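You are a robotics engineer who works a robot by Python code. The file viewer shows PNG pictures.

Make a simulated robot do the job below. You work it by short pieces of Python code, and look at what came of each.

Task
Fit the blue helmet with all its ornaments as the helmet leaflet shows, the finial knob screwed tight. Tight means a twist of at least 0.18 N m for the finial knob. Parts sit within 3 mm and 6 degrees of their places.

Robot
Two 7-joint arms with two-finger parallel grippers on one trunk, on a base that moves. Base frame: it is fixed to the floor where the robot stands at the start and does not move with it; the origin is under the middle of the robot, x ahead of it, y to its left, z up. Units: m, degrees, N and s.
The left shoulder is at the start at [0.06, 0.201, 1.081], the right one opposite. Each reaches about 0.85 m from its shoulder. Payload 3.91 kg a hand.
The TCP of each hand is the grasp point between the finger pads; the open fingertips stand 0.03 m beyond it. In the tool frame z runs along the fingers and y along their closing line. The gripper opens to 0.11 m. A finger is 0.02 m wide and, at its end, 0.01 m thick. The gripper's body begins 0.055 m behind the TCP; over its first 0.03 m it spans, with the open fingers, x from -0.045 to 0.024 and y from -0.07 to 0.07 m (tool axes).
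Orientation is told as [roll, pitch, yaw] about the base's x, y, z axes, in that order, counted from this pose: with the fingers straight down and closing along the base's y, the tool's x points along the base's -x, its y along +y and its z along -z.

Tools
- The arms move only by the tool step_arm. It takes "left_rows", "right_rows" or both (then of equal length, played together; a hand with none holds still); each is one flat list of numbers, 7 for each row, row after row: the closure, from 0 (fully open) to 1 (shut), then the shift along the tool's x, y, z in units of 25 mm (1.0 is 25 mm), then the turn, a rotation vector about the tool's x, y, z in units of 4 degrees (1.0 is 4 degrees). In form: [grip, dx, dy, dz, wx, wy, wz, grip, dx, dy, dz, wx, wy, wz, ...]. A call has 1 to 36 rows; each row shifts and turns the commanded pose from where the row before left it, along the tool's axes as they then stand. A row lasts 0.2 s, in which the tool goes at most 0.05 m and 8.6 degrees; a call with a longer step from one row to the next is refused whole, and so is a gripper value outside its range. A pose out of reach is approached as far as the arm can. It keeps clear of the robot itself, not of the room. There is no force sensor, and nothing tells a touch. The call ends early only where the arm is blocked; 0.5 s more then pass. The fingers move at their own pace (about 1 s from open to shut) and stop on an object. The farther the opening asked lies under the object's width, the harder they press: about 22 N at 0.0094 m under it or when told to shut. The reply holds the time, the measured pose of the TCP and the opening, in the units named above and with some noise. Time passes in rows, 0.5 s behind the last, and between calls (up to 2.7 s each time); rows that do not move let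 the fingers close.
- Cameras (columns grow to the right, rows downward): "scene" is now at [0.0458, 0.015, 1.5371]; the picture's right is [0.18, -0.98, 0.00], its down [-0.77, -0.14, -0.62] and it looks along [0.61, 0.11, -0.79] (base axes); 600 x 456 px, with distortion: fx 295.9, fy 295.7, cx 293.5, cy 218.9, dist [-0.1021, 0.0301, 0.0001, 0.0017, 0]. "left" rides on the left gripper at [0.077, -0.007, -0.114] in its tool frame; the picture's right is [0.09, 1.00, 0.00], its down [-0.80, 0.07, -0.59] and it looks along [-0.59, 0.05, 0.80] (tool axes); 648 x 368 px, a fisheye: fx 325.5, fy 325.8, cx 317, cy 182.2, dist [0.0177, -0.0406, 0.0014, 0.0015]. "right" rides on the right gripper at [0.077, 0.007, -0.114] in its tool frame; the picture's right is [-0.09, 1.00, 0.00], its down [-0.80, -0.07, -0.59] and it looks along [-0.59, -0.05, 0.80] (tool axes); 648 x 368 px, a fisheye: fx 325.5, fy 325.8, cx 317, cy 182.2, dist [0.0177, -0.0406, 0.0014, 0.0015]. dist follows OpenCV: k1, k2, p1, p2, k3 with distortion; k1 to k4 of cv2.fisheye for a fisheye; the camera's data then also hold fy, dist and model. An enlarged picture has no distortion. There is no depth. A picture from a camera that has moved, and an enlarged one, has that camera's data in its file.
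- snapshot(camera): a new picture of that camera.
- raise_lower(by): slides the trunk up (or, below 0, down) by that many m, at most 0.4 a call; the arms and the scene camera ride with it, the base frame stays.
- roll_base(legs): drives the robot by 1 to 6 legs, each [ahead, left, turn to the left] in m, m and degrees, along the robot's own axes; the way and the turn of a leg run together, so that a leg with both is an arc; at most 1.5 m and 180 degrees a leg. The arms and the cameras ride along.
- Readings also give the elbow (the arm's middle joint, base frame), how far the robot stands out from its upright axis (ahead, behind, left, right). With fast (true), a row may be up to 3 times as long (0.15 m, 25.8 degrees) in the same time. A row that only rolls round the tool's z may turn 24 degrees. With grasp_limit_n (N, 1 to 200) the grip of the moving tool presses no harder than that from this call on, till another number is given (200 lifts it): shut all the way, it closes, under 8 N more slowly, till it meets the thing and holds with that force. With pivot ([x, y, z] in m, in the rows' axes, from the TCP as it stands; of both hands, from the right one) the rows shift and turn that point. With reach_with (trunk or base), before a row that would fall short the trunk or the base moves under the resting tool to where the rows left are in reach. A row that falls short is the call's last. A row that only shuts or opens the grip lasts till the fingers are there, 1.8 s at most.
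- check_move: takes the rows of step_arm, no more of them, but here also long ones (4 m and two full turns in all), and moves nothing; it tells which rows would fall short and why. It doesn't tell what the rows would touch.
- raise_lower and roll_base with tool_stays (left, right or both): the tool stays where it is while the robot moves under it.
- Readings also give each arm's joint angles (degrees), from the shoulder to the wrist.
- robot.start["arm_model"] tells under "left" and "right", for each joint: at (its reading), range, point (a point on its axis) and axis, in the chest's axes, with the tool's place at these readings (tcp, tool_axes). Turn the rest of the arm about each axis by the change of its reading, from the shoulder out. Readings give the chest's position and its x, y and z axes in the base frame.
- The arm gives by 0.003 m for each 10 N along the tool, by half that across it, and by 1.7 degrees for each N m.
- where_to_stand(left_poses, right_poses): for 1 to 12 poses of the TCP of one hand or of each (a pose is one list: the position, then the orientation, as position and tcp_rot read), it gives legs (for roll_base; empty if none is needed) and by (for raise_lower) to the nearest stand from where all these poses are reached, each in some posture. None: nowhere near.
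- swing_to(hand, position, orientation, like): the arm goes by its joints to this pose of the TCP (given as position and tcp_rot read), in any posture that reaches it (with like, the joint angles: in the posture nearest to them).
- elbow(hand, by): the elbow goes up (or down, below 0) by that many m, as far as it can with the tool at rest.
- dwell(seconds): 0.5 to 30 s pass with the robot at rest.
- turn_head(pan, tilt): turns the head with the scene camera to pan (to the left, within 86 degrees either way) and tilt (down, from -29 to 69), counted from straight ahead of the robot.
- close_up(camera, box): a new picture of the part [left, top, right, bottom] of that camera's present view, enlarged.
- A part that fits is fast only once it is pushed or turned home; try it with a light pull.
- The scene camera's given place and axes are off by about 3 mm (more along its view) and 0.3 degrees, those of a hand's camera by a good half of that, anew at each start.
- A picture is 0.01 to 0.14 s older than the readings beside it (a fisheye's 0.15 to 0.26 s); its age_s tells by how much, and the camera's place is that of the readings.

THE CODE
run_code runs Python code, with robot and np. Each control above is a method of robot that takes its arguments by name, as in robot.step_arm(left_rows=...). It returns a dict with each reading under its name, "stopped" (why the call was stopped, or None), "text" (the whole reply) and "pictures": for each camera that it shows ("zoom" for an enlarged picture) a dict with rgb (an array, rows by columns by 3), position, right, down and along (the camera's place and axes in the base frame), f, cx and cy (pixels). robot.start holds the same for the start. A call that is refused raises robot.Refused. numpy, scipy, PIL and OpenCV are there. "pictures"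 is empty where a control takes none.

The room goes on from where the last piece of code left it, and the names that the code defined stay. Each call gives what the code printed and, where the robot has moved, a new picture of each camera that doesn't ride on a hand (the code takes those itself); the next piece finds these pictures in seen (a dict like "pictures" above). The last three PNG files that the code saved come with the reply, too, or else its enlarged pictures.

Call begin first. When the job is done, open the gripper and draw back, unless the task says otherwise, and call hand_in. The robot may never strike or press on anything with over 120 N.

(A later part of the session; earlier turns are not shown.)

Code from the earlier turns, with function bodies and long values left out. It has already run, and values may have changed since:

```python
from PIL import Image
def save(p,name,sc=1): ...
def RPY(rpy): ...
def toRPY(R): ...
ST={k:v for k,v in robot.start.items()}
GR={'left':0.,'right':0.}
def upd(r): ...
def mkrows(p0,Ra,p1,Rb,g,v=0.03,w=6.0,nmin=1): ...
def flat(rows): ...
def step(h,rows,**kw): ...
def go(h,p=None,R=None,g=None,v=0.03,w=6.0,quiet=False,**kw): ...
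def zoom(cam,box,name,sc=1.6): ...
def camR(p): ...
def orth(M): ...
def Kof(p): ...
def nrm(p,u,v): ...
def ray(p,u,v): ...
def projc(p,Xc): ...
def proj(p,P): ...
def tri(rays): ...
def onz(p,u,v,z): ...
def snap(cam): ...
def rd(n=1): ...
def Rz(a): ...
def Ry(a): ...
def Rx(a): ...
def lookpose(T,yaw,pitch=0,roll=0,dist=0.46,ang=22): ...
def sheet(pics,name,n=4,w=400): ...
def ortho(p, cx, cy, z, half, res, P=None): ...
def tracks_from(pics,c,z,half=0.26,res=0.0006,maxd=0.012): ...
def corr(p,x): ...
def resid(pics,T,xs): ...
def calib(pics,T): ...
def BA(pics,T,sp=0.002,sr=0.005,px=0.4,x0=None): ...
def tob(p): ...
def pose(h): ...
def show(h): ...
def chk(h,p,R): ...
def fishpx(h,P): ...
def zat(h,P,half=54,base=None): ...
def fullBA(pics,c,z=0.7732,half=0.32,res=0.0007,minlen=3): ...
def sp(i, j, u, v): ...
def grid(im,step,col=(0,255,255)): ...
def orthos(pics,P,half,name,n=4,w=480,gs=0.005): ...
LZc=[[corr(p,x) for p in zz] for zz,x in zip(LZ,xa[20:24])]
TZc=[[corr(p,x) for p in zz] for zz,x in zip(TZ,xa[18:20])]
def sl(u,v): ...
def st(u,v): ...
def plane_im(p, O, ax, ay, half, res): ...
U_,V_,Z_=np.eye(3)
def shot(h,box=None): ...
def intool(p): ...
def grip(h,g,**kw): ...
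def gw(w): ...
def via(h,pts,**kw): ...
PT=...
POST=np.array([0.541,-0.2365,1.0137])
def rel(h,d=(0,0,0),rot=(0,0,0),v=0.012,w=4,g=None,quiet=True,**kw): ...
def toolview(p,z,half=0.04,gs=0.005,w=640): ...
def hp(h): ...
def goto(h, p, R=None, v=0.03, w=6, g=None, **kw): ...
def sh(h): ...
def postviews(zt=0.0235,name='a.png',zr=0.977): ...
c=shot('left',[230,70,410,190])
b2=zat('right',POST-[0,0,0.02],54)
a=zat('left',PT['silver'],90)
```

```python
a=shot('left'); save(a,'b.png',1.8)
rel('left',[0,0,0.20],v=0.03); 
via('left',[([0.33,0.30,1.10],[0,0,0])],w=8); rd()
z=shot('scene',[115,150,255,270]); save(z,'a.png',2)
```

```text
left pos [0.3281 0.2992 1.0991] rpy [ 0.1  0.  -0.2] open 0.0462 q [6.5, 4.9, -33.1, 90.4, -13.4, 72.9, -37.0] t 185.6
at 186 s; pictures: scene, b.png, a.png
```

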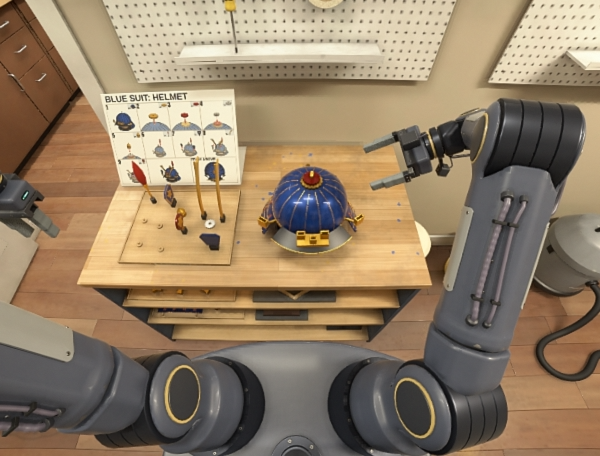

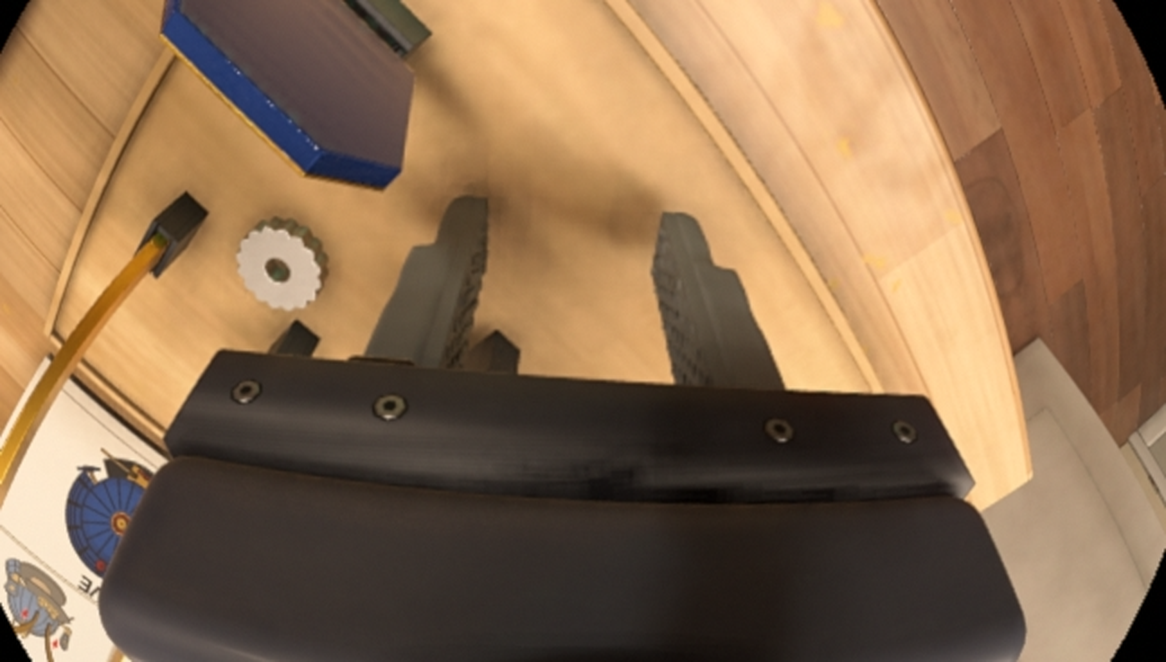

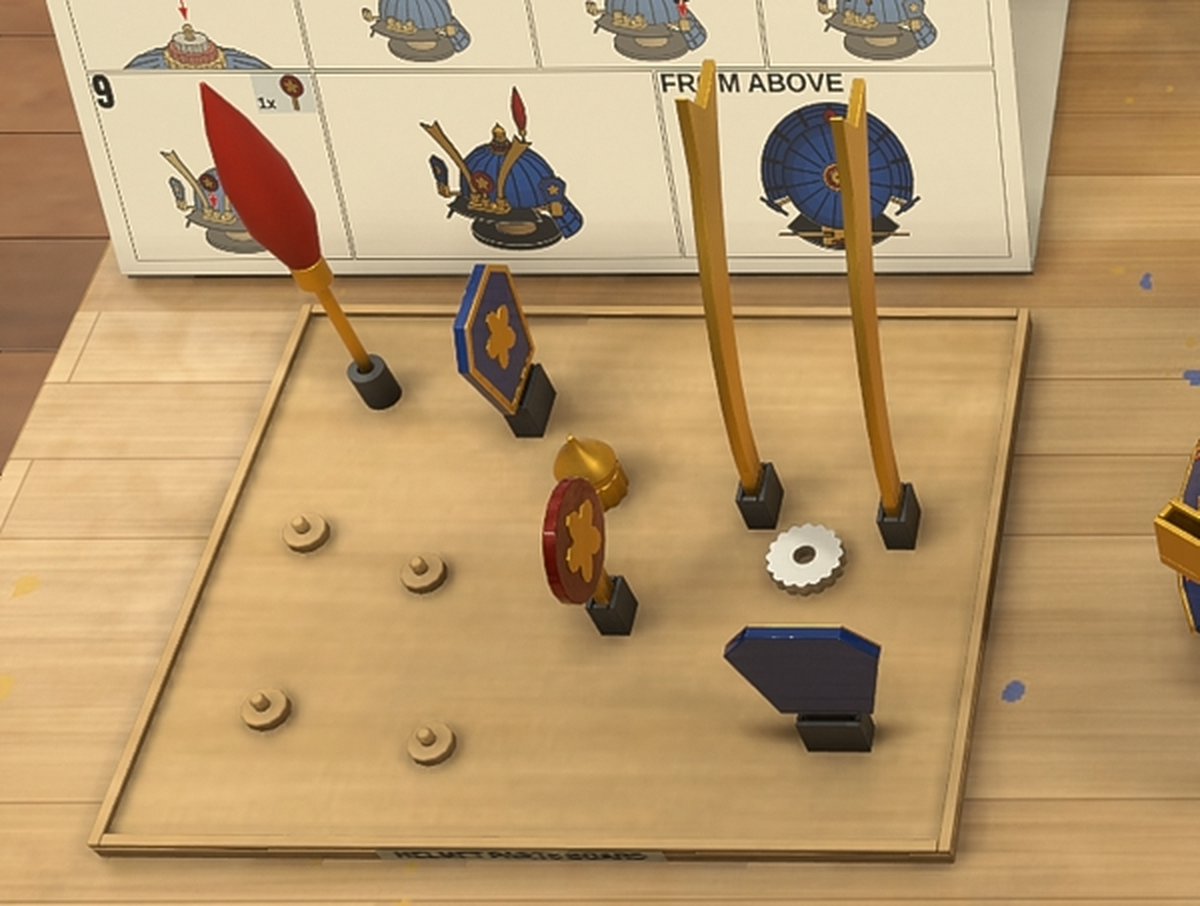

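```python
print(onz(z,805/2,555/2,0.7922))
via('left',[([0.52,0.06,1.04],[0,0,0])],w=8); rd()
a=zat('left',[0.535,0.06,0.79],80)
via('left',[([0.50,0.06,0.95],[0,0,0])],w=8); rd()
b=zat('left',[0.535,0.06,0.79],100)
sheet([grid(ortho(p,0.535,0.06,zz,0.06,0.000125*1.5)[0],40/1.5) for p in (a,b) for zz in (0.7922,0.803)],'a.png',2,640)
```

```text
[0.5425 0.057  0.7922]
left pos [0.5217 0.0602 1.041 ] rpy [ 0.2  0.1 -0.1] open 0.0462 q [-15.5, 31.8, -22.8, 81.9, -9.2, 67.1, -0.8] t 188.7
left pos [0.5005 0.0609 0.9497] rpy [ 0.1  0.  -0.1] open 0.0462 q [-12.0, 36.0, -22.5, 93.1, -9.1, 51.0, -0.9] t 190.5
at 191 s; pictures: scene, a.png
```

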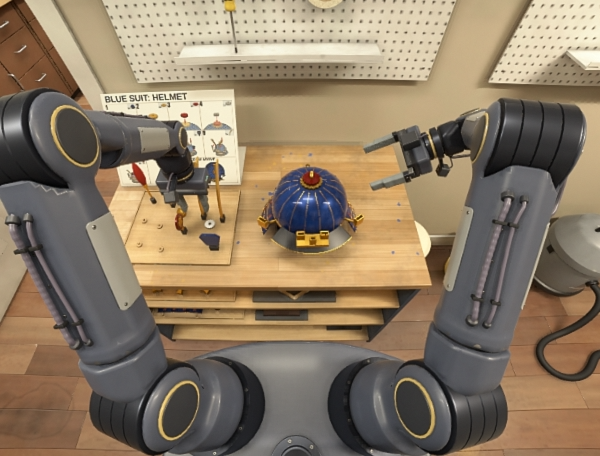

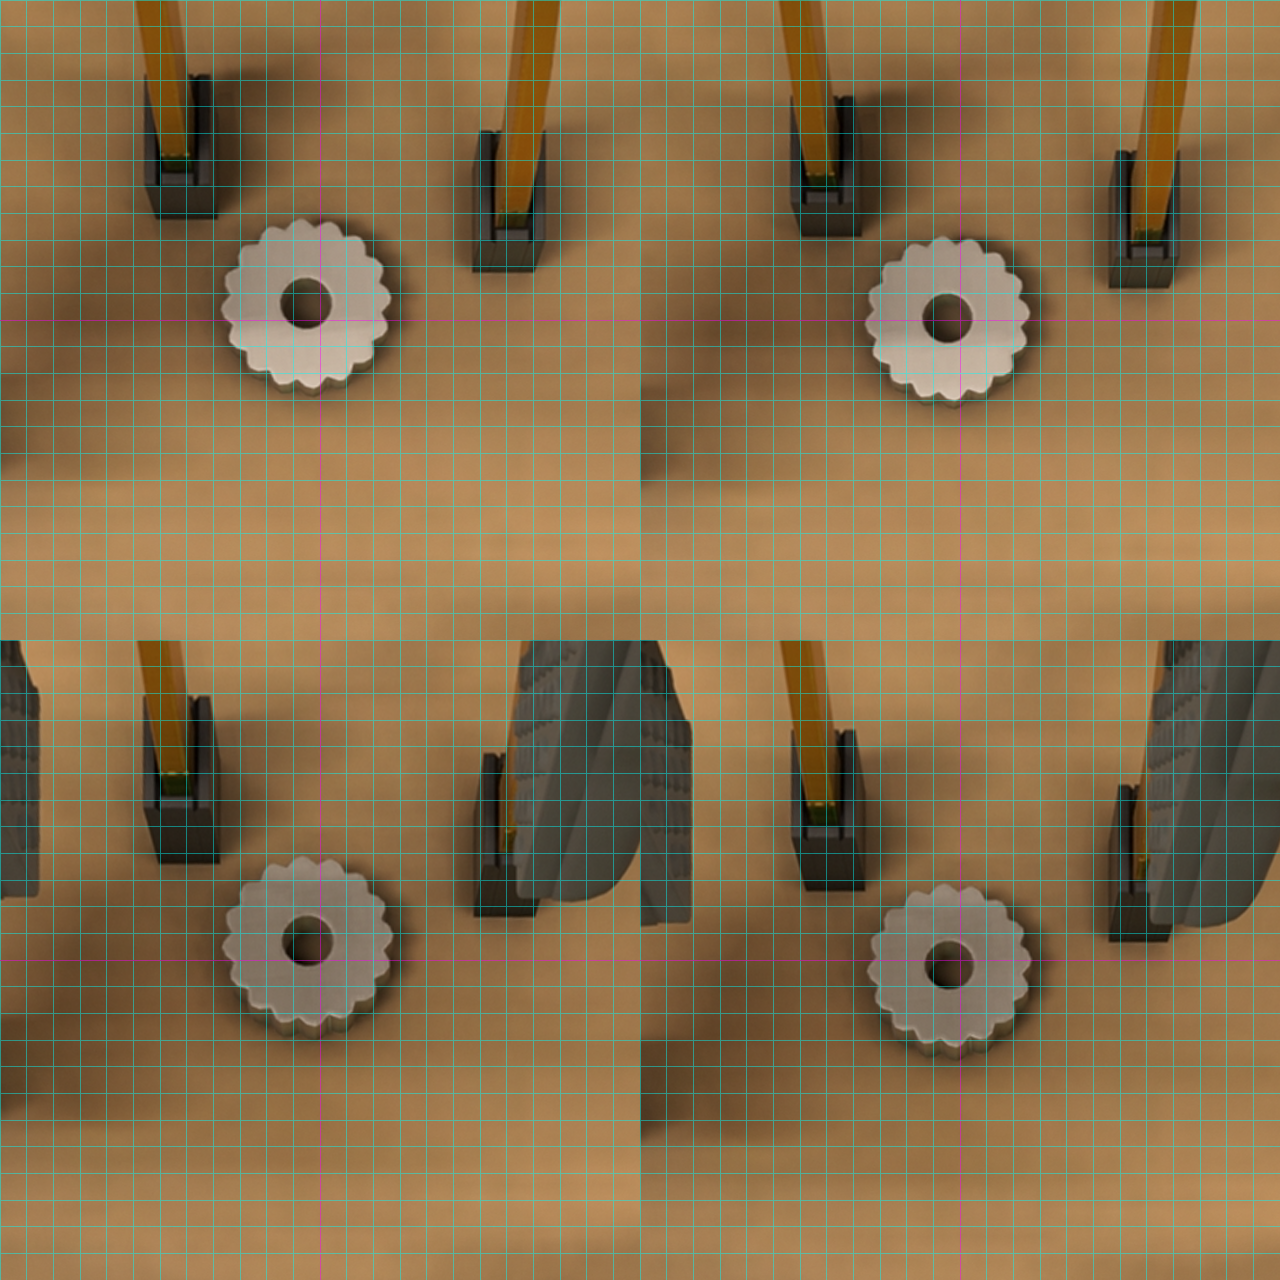

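```python
PT['silver']=np.array([0.5383,0.0625,0.7922])
GR['left']=gw(0.041)
goto('left',[0.5353,0.063,0.90],[0,0,-8.5],v=0.02); rd()
goto('left',[0.5353,0.063,0.842],[0,0,-8.5],v=0.012); rd(); sh('left')
a=zat('left',PT['silver'],90)
sheet([toolview(a,a['hp'][2]-PT['silver'][2]),toolview(a,a['hp'][2]-0.803)],'a.png',2,640)
```

```text
left hp [0.537  0.0626 0.8415] [-0.31 -0.02 -8.5 ] open 0.041 q7 -10.0 t 195.0
at 195 s; pictures: scene, a.png
```

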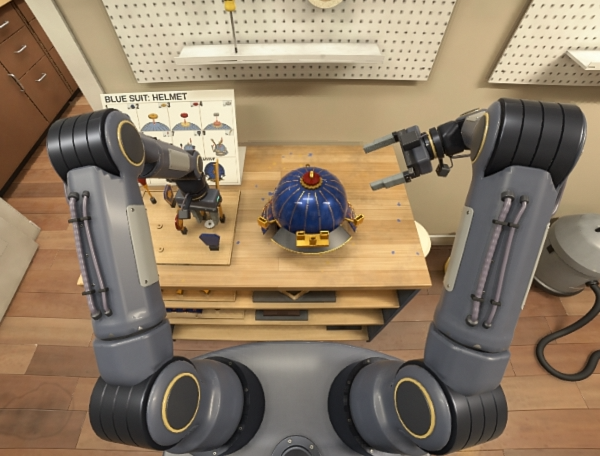

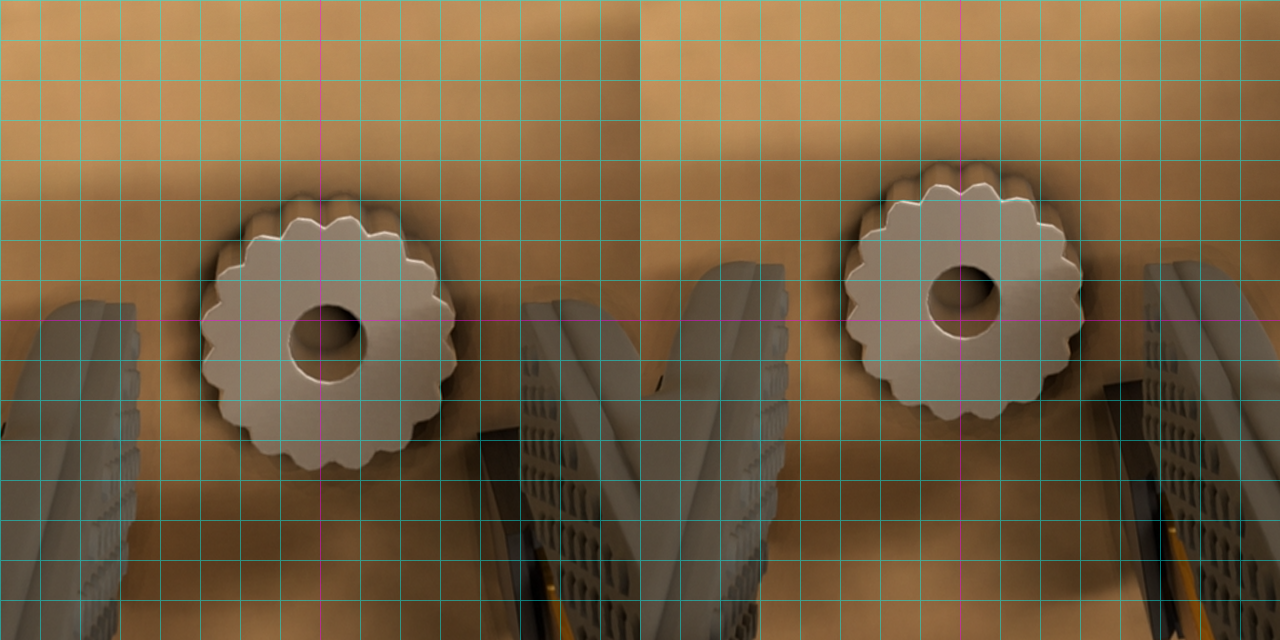

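```python
def relt(h,d,**kw):
    p,R=hp(h); return rel(h,R@np.array(d,float),**kw)
relt('left',[0,0.0011,0.0232],v=0.005); grip('left',1.0); sh('left')
rel('left',[-0.002,0,0.02],v=0.005); rel('left',[-0.02,0,0.06]); sh('left')
c=shot('left',[230,70,410,190]); Image.fromarray(toolview(c,0.025)).save('b.png')
assert 0.028<ST['left_opening']<0.035
via('left',[([0.51,0.06,1.09],[0,0,-8.5]),([0.538,-0.2365,1.09],[0,0,0])],w=8)
rd(); goto('left',[0.5385,-0.2348,1.053],[0,0,0],v=0.012); rd(); sh('left')
a,b=postviews(0.025)
```

```text
left hp [0.5368 0.0634 0.8179] [-0.16  0.06 -8.49] open 0.0311 q7 -10.0 t 197.2
left hp [0.5141 0.0644 0.8986] [-0.4   0.2  -8.55] open 0.0311 q7 -9.2 t 200.3
left pos [0.5104 0.0589 1.0903] rpy [ 0.1  0.1 -8.5] open 0.0311 q [-15.5, 26.7, -18.8, 79.9, -12.3, 74.5, -6.7] t 202.2
left pos [ 0.5364 -0.2365  1.0889] rpy [-0.2 -0.5  0.2] open 0.0311 q [-39.3, 51.0, -15.0, 57.4, -5.9, 81.7, 30.0] t 204.7
left hp [ 0.5376 -0.2335  1.053 ] [-0.24  0.1   0.22] open 0.0311 q7 29.8 t 207.5
at 207 s; pictures: scene, b.png, a.png
```

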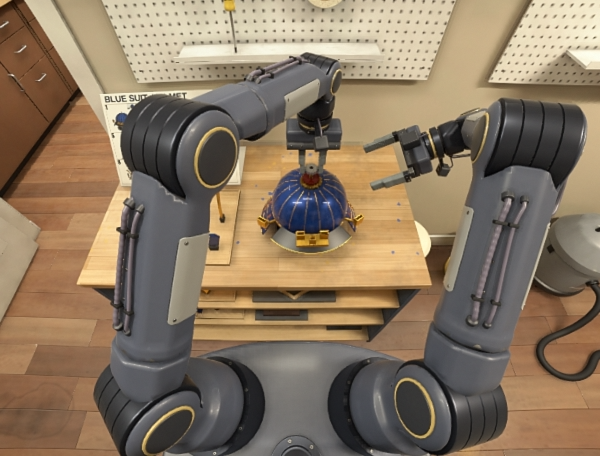

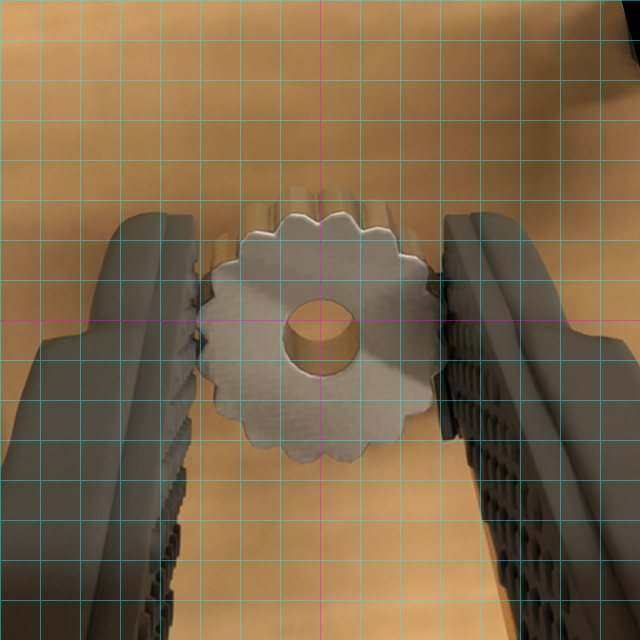

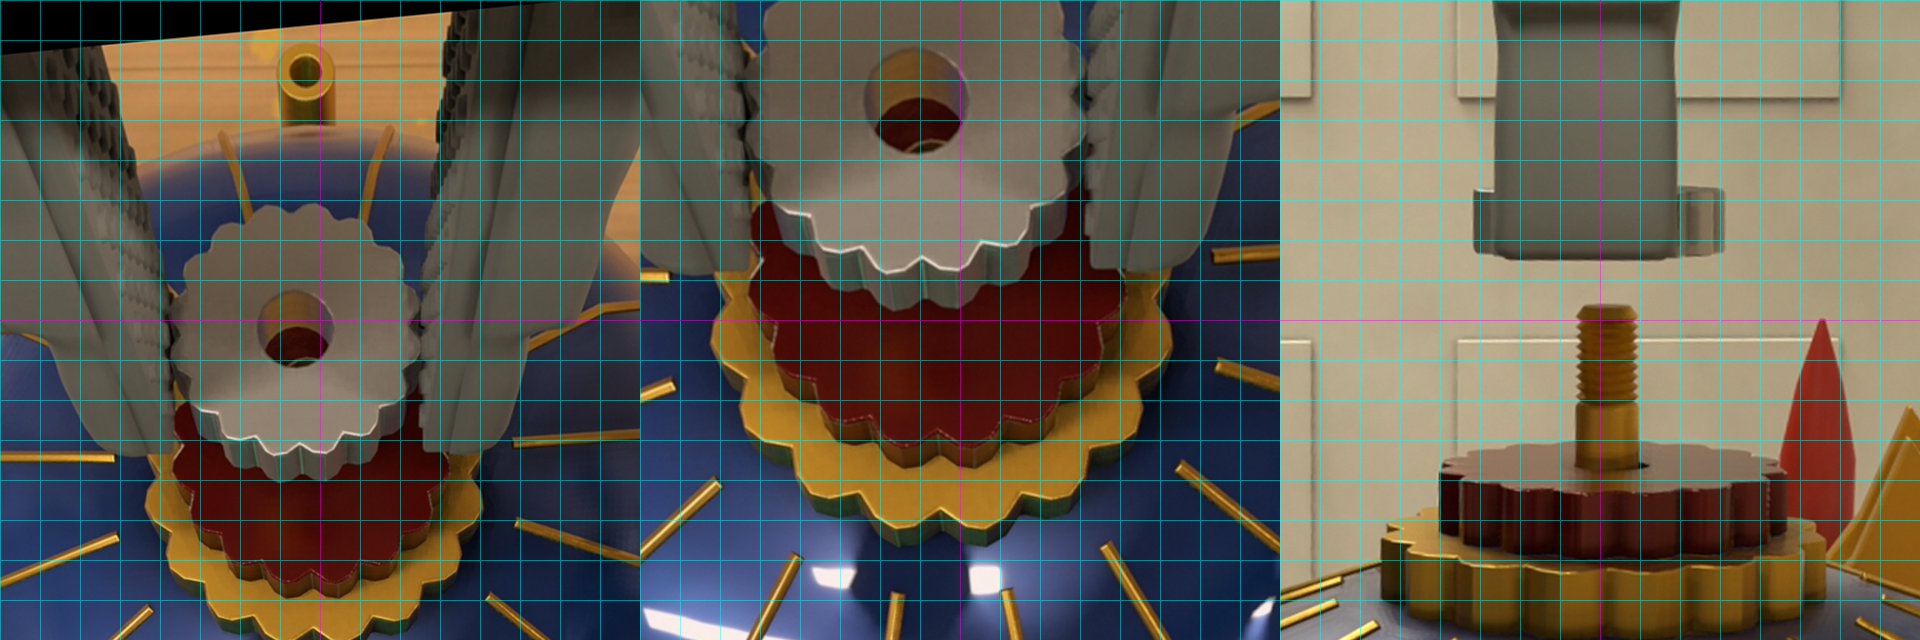

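```python
rel('left',[0.001,-0.0009,-0.0045]); rd(); a,b=postviews(0.025,'a.png')
rel('left',[0,0,-0.011],v=0.003); rd(); sh('left')
a,b=postviews(0.025,'b.png')
```

```text
left hp [ 0.5381 -0.235   1.0391] [-0.14  0.09  0.28] open 0.0311 q7 29.9 t 210.0
at 210 s; pictures: scene, a.png, b.png
```

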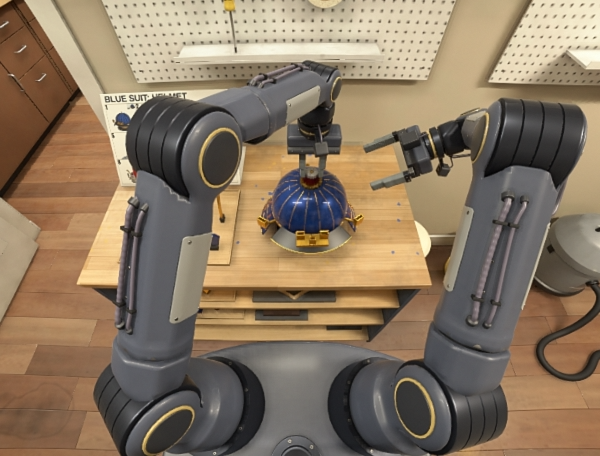

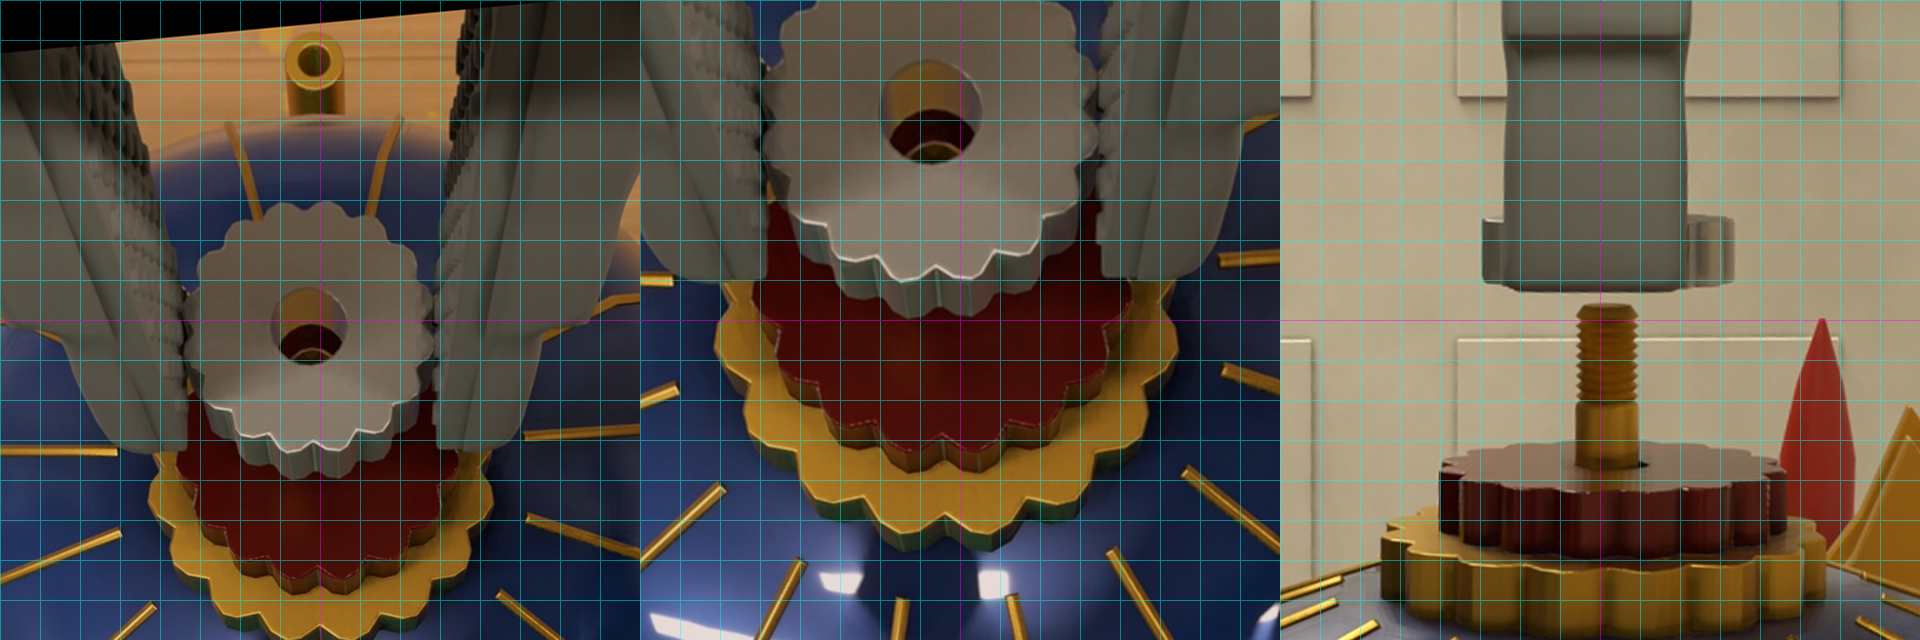

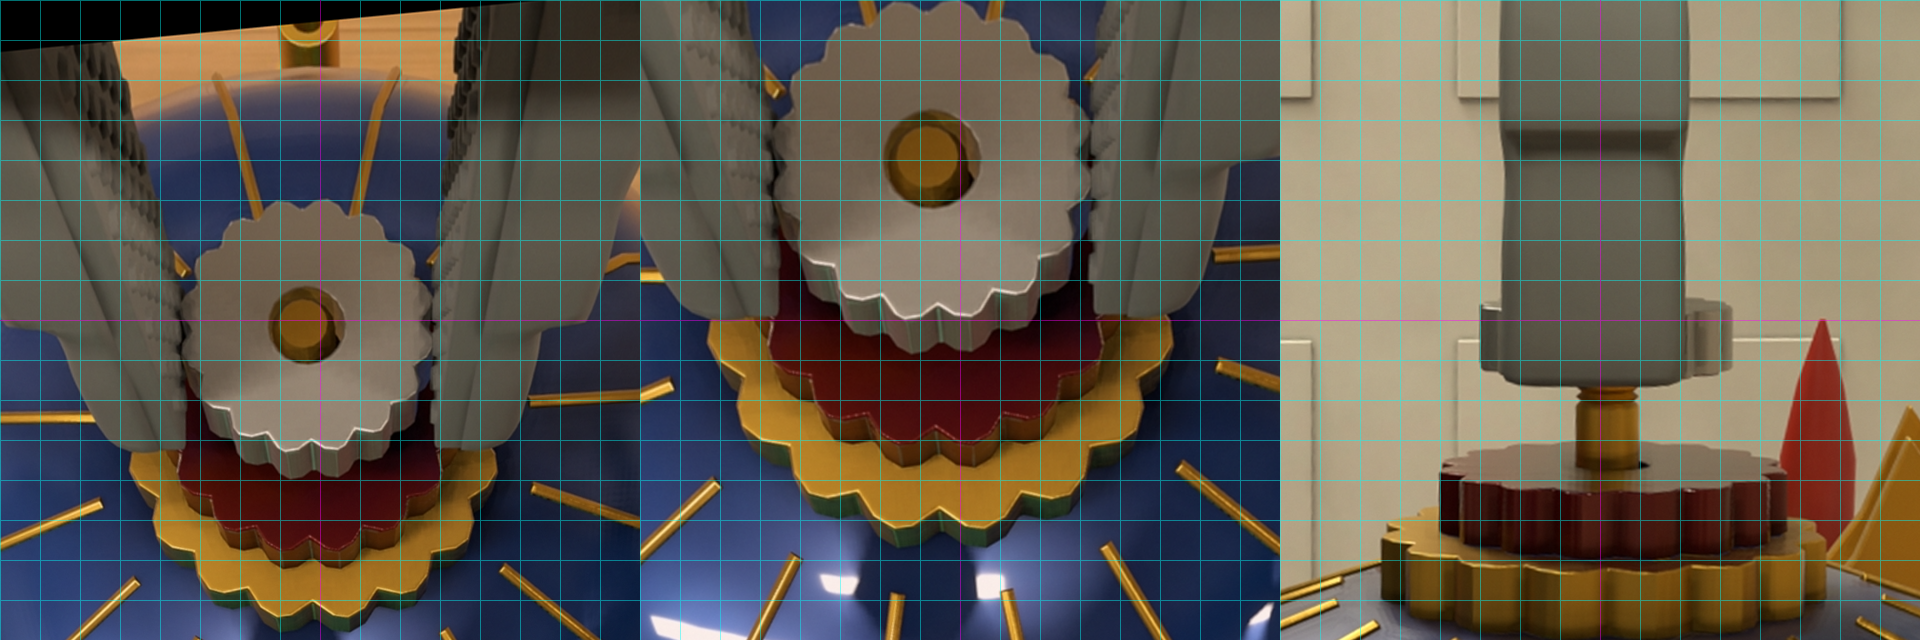

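```python
rel('left',[0,0.0003,-0.0116],v=0.004); rd(); sh('left')
grip('left',gw(0.046)); rel('left',[0,0,0.065]); rd()
b2=zat('right',POST-[0,0,0.02],54)
via('left',[([0.53,0.10,1.09],[0,0,-50]),([0.5758,0.16,1.04],[0,0,-90])],w=8); rd(); sh('left')
a=shot('left',[170,0,470,190])
k1=zat('left',PT['knob']-[0,0,0.015],54)
sheet([grid(plane_im(b2,POST-[0,0,0.02],U_,Z_,0.04,0.000125),40),grid(ortho(a,0.5758,0.16,0.80,0.12,0.000375)[0],0.01/0.000375),k1],'a.png',3,640)
ims=[grid(plane_im(p,[0.5758,0.1597,0.805],ax,Z_,0.025,0.000078125),64) for p,ax in ((TZc[0][1],U_),(TZc[1][1],(U_-V_)/2**.5),(LZc[1][1],U_))]
sheet(ims,'b.png',3,640)
```

```text
left hp [ 0.5399 -0.2351  1.0271] [-0.05  0.06  0.2 ] open 0.0311 q7 29.9 t 211.4
left pos [0.5295 0.1009 1.091 ] rpy [  0.3   0.  -49.9] open 0.0461 q [-5.3, 28.8, -11.6, 73.1, -15.0, 77.0, -51.7] t 217.7
left pos [0.5766 0.1585 1.0388] rpy [ -0.2   0.1 -90.3] open 0.0461 q [7.9, 39.6, -3.8, 60.3, -17.7, 77.0, -97.7] t 219.6
left hp [0.5774 0.1583 1.0385] [ -0.22  -0.07 -90.23] open 0.0461 q7 -97.7 t 220.1
at 220 s; pictures: scene, a.png, b.png
```

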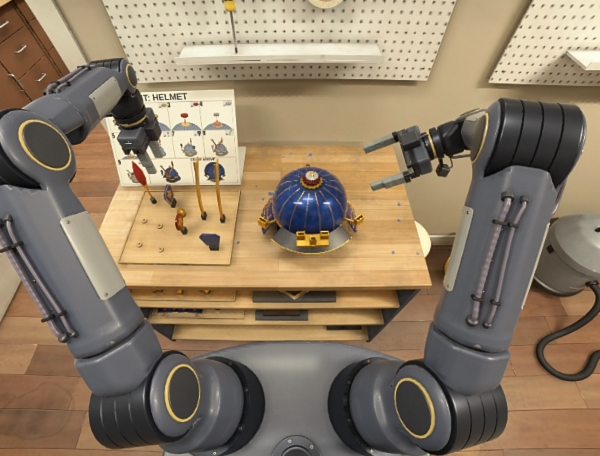

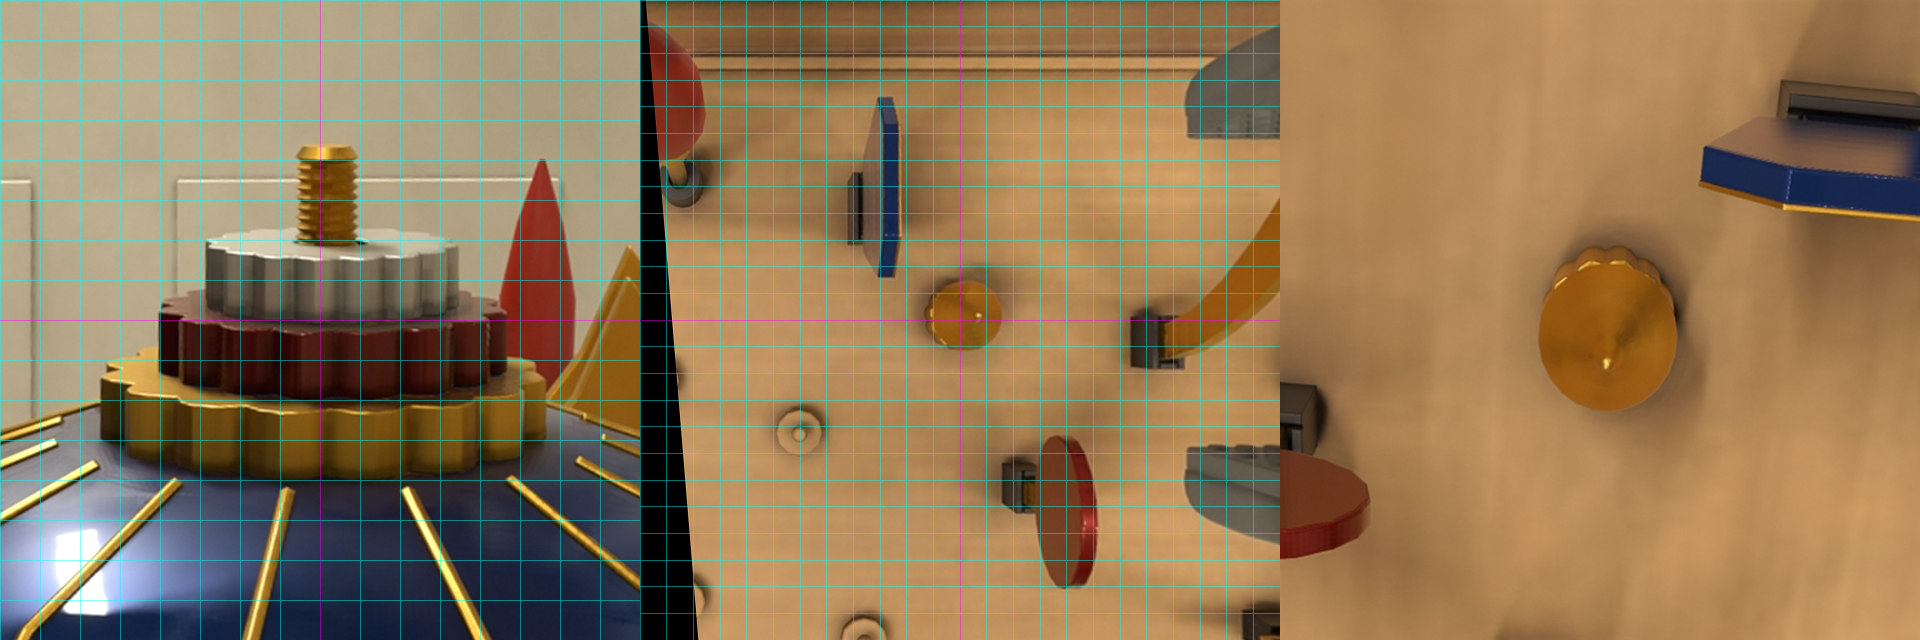

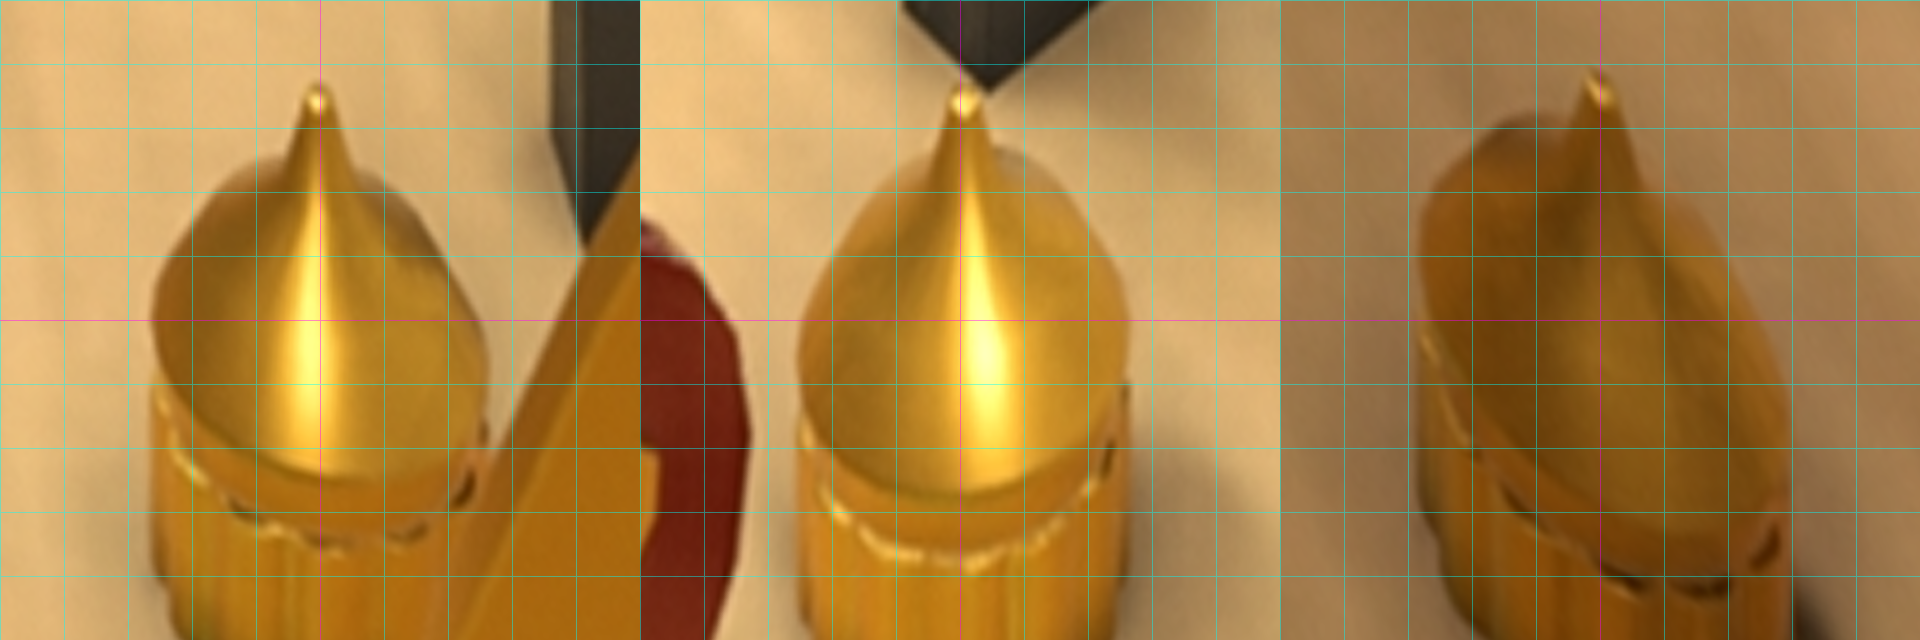

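```python
GR['left']=gw(0.04)
goto('left',[0.5762,0.1595,0.92],[0,0,-90],v=0.02); rd()
goto('left',[0.5762,0.1595,0.845],[0,0,-90],v=0.012); rd(); sh('left')
a=zat('left',PT['knob']-[0,0,0.02],90)
sheet([toolview(a,a['hp'][2]-0.8035,0.03),toolview(a,a['hp'][2]-0.8228,0.03),toolview(a,a['hp'][2]-0.7843,0.03)],'a.png',3,640)
```

```text
left hp [0.5772 0.1603 0.8464] [ -0.08  -0.04 -89.96] open 0.0401 q7 -95.7 t 224.5
at 224 s; pictures: scene, a.png
```

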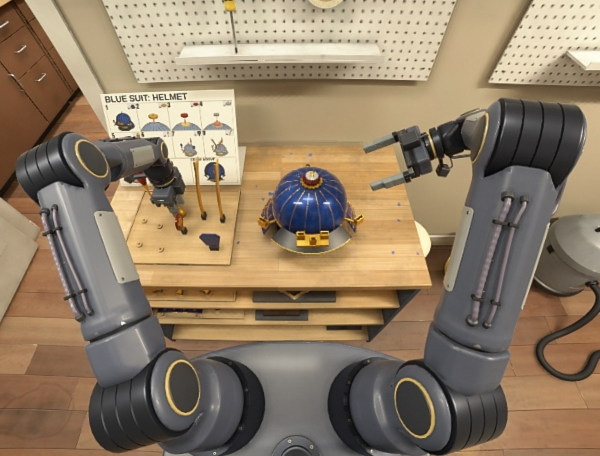

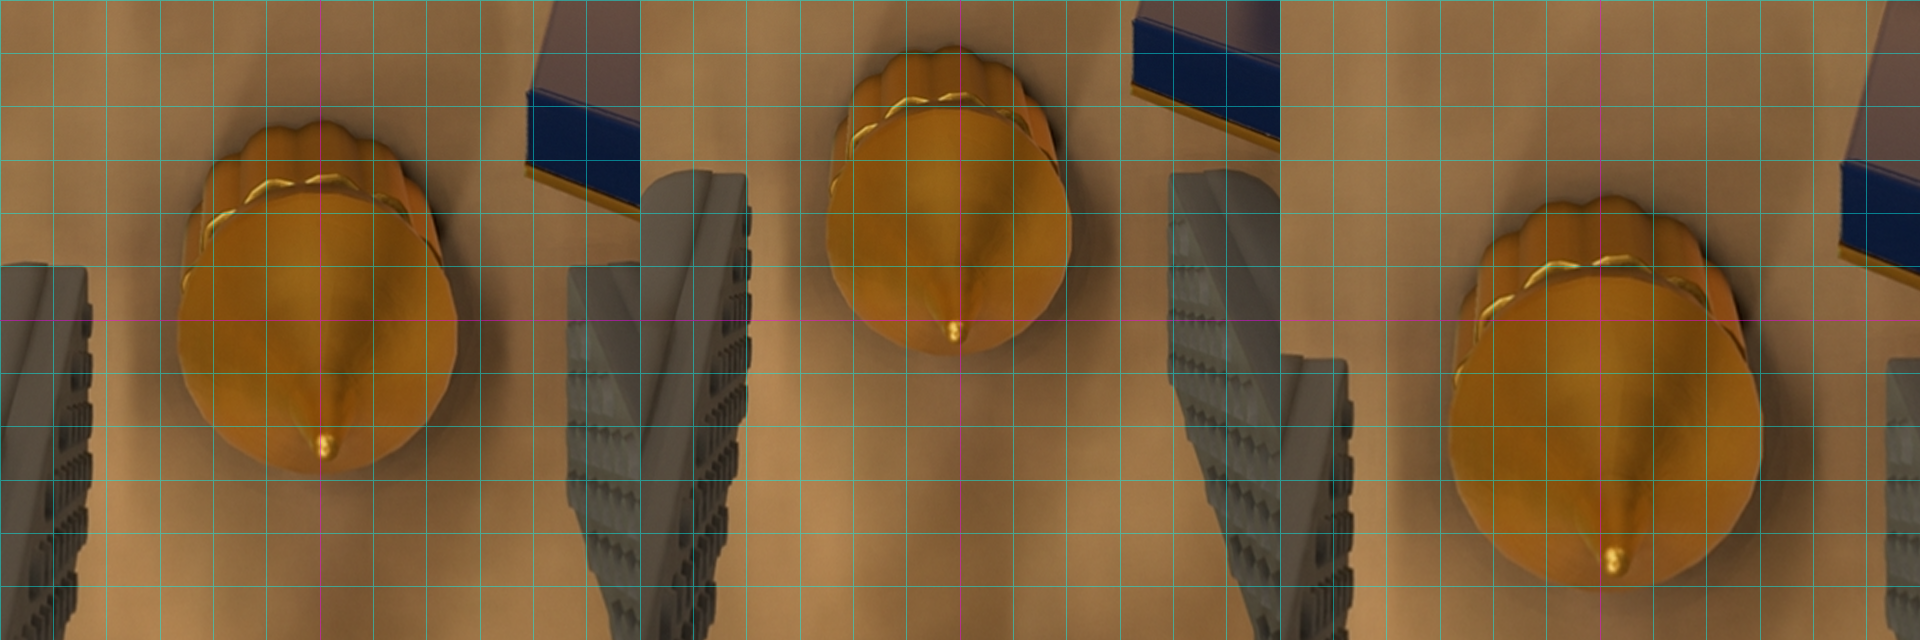

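```python
relt('left',[-0.0013,-0.0003,0.0275],v=0.005); grip('left',1.0); sh('left')
rel('left',[0,0,0.02],v=0.005); rel('left',[0,0,0.08],v=0.02); sh('left')
c=shot('left',[230,70,410,190]); Image.fromarray(toolview(c,0.015,0.03)).save('b.png')
assert 0.022<ST['left_opening']<0.029
via('left',[([0.57,0.16,1.09],[0,0,-90]),([0.54,-0.2365,1.09],[0,0,0])],w=8)
rd(); goto('left',[0.541,-0.235,1.058],[0,0,0],v=0.012); rd(); sh('left')
a,b=postviews(0.015)
```

```text
left hp [0.5759 0.158  0.8192] [ -0.1   -0.08 -89.8 ] open 0.0247 q7 -95.4 t 226.8
left hp [0.577  0.1569 0.9174] [ -0.12  -0.15 -89.85] open 0.0247 q7 -96.4 t 229.3
left pos [0.5686 0.1585 1.0887] rpy [  0.1   0.5 -89.9] open 0.0247 q [5.8, 36.6, -4.3, 56.8, -17.8, 83.5, -97.7] t 230.9
left pos [ 0.5401 -0.2363  1.0904] rpy [-0.3 -0.3 -0.2] open 0.0247 q [-39.1, 51.7, -15.2, 56.1, -5.7, 82.5, 29.2] t 234.3
left hp [ 0.5421 -0.2344  1.0594] [-0.06  0.25  0.33] open 0.0247 q7 28.6 t 237.0
at 237 s; pictures: scene, b.png, a.png
```

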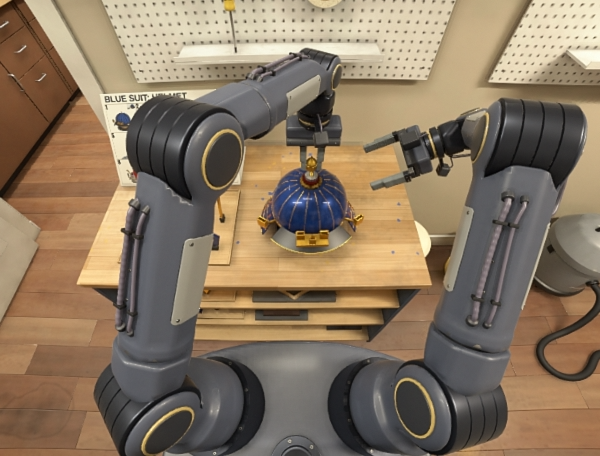

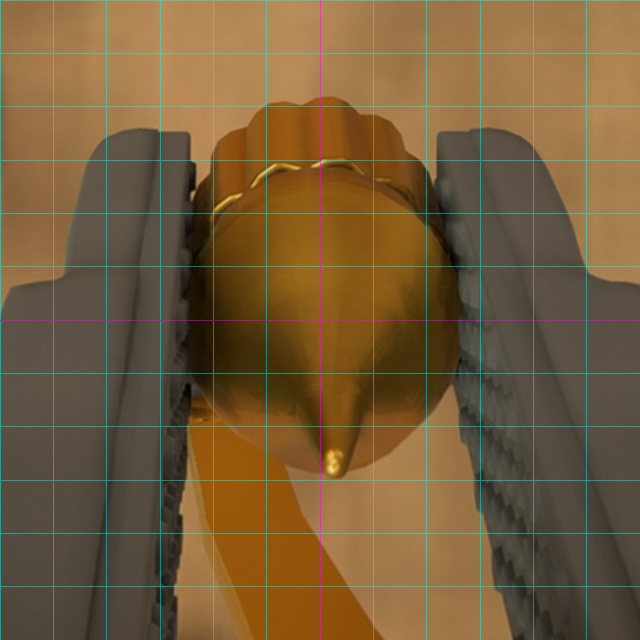

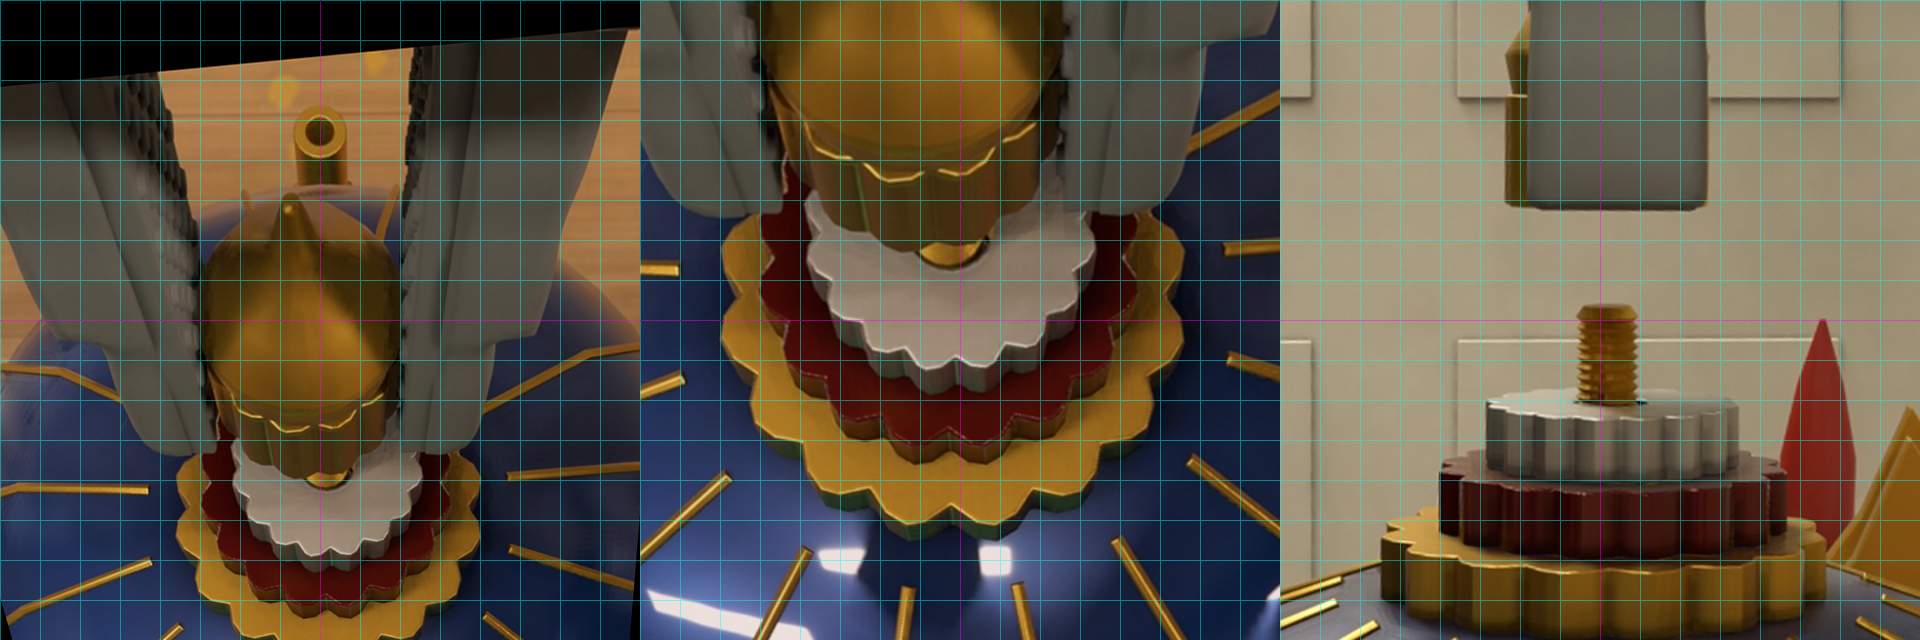

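```python
def roll(h,deg,dz=0,w=12,ex=(0,0)):
    # deg>0: clockwise seen from above (about the tool's +z); dz>0: down; ex: axis offset in tool x,y
    n=max(1,int(np.ceil(abs(deg)/w)))
    rows=[]
    a=np.radians(deg/n); e=np.array(ex,float)
    d=e-np.array([[np.cos(a),-np.sin(a)],[np.sin(a),np.cos(a)]])@e
    for i in range(n): rows.append([GR[h],d[0]/0.025,d[1]/0.025,dz/n/0.025,0,0,deg/n/4])
    return step(h,rows)
def side(c=None,half=0.03,w=480):
    b=zat('right',POST,54); c=POST+[0,0,0.008] if c is None else c
    return grid(plane_im(b,c,U_,Z_,half,2*half/w),0.005/(2*half/w))
ims=[]
roll('left',90); rd(); sh('left'); ims.append(side())
for k in (-90,-90,-40):
    r=roll('left',k); rd(); sh('left'); ims.append(side())
print(r['text'])
sheet(ims,'a.png',4,480)
```

```text
left hp [ 0.5417 -0.2333  1.0597] [ -0.21  -0.02 -89.61] open 0.0247 q7 -53.4 t 239.5
left hp [ 0.5413 -0.2343  1.0578] [-0.05  0.46  0.23] open 0.0247 q7 28.9 t 241.9
left hp [ 0.5433 -0.233   1.0585] [ 0.37  0.16 90.05] open 0.0247 q7 109.9 t 244.5
left hp [ 0.5424 -0.2331  1.0591] [  0.56  -0.12 130.  ] open 0.0247 q7 146.1 t 246.2
clock: 245.7
left_position: [0.589, -0.045, 1.0582]
left_tcp_rot: [0.5, -0.1, 149.1]
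left_opening: 0.0247
left_joint angles: [-49.9, 58.8, -43.6, 59.3, 18.2, 79.6, 146.3]
left_elbow: [0.2818, -0.0551, 1.3211]
right_position: [0.6393, -0.1958, 1.048]
right_tcp_rot: [-0.7, -59.9, 109.0]
right_opening: 0.1101
right_joint angles: [-7.6, 44.7, -39.9, 77.3, 61.3, 92.6, -130.3]
right_elbow: [0.4267, -0.332, 1.3191]
left joints allow a turn about the tool's z of: [350.0, -30.0]
trunk travel left (down, up): [-0.525, 0.065]
robot x, y, heading: [0.0645, -0.1853, 19.0]
stands out: [0.623, 0.287, 0.298, 0.43]
chest position: [0.0679, -0.1888, 1.0805]
chest axes: [[0.9446, 0.3283, -0.0025], [-0.3283, 0.9446, 0.001], [0.0027, -0.0001, 1.0]]
head pan, tilt: [0.0, 55.1]
at 246 s; pictures: scene, a.png
```

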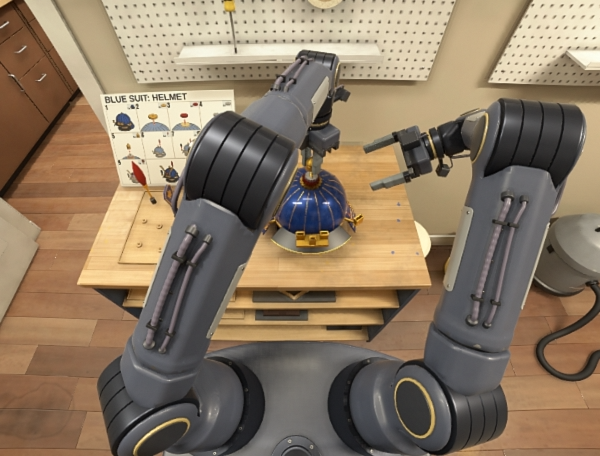

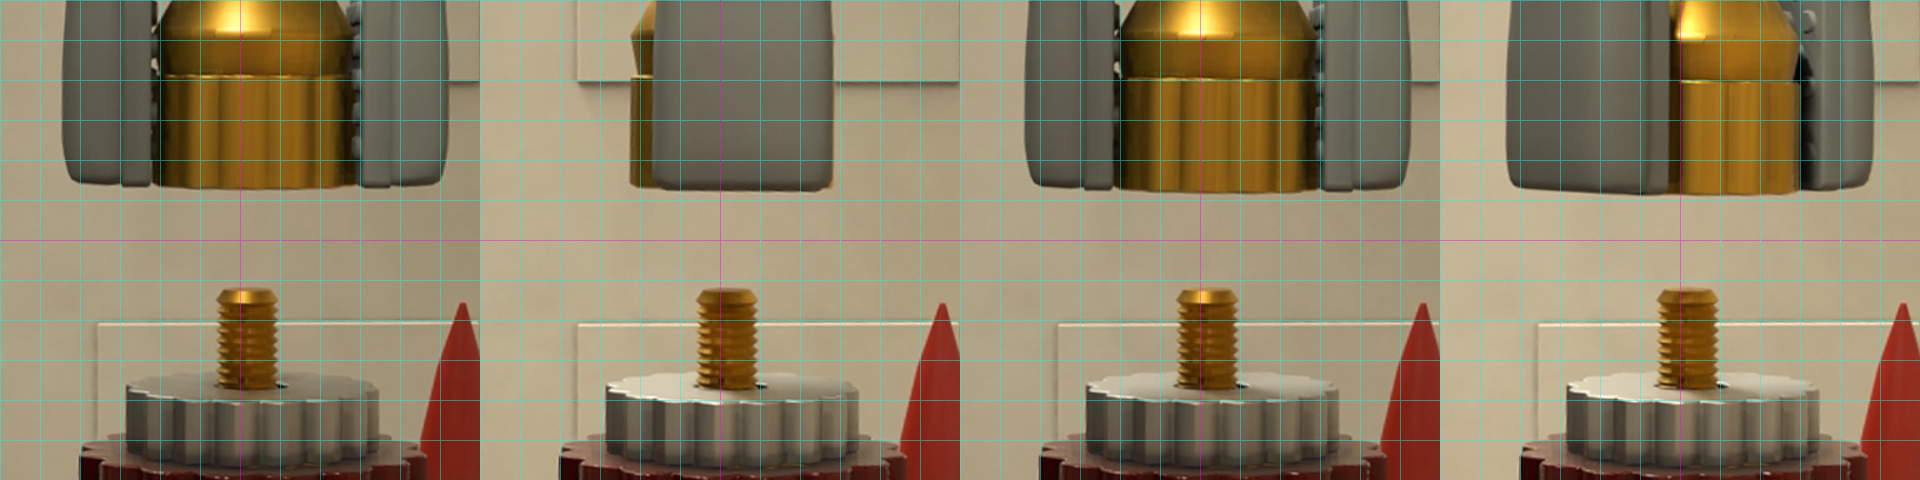

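```python
roll('left',-15); rel('left',[-0.0012,-0.001,-0.009],v=0.005); rd(); sh('left')
def knobviews(name='a.png'):
    a=shot('left',[230,30,410,190]); s=zat('scene',POST,50)
    hz=a['hp'][2]
    sheet([toolview(a,0.015,0.04),toolview(a,hz-0.977,0.04),side(half=0.04,w=640),grid(plane_im(s,POST+[0,0,0.008],-V_,Z_,0.04,0.000125),40)],name,2,640)
    return a
a=knobviews()
```

```text
left hp [ 0.5414 -0.2343  1.049 ] [  0.08  -0.18 145.17] open 0.0247 q7 160.1 t 248.2
at 248 s; pictures: scene, a.png
```

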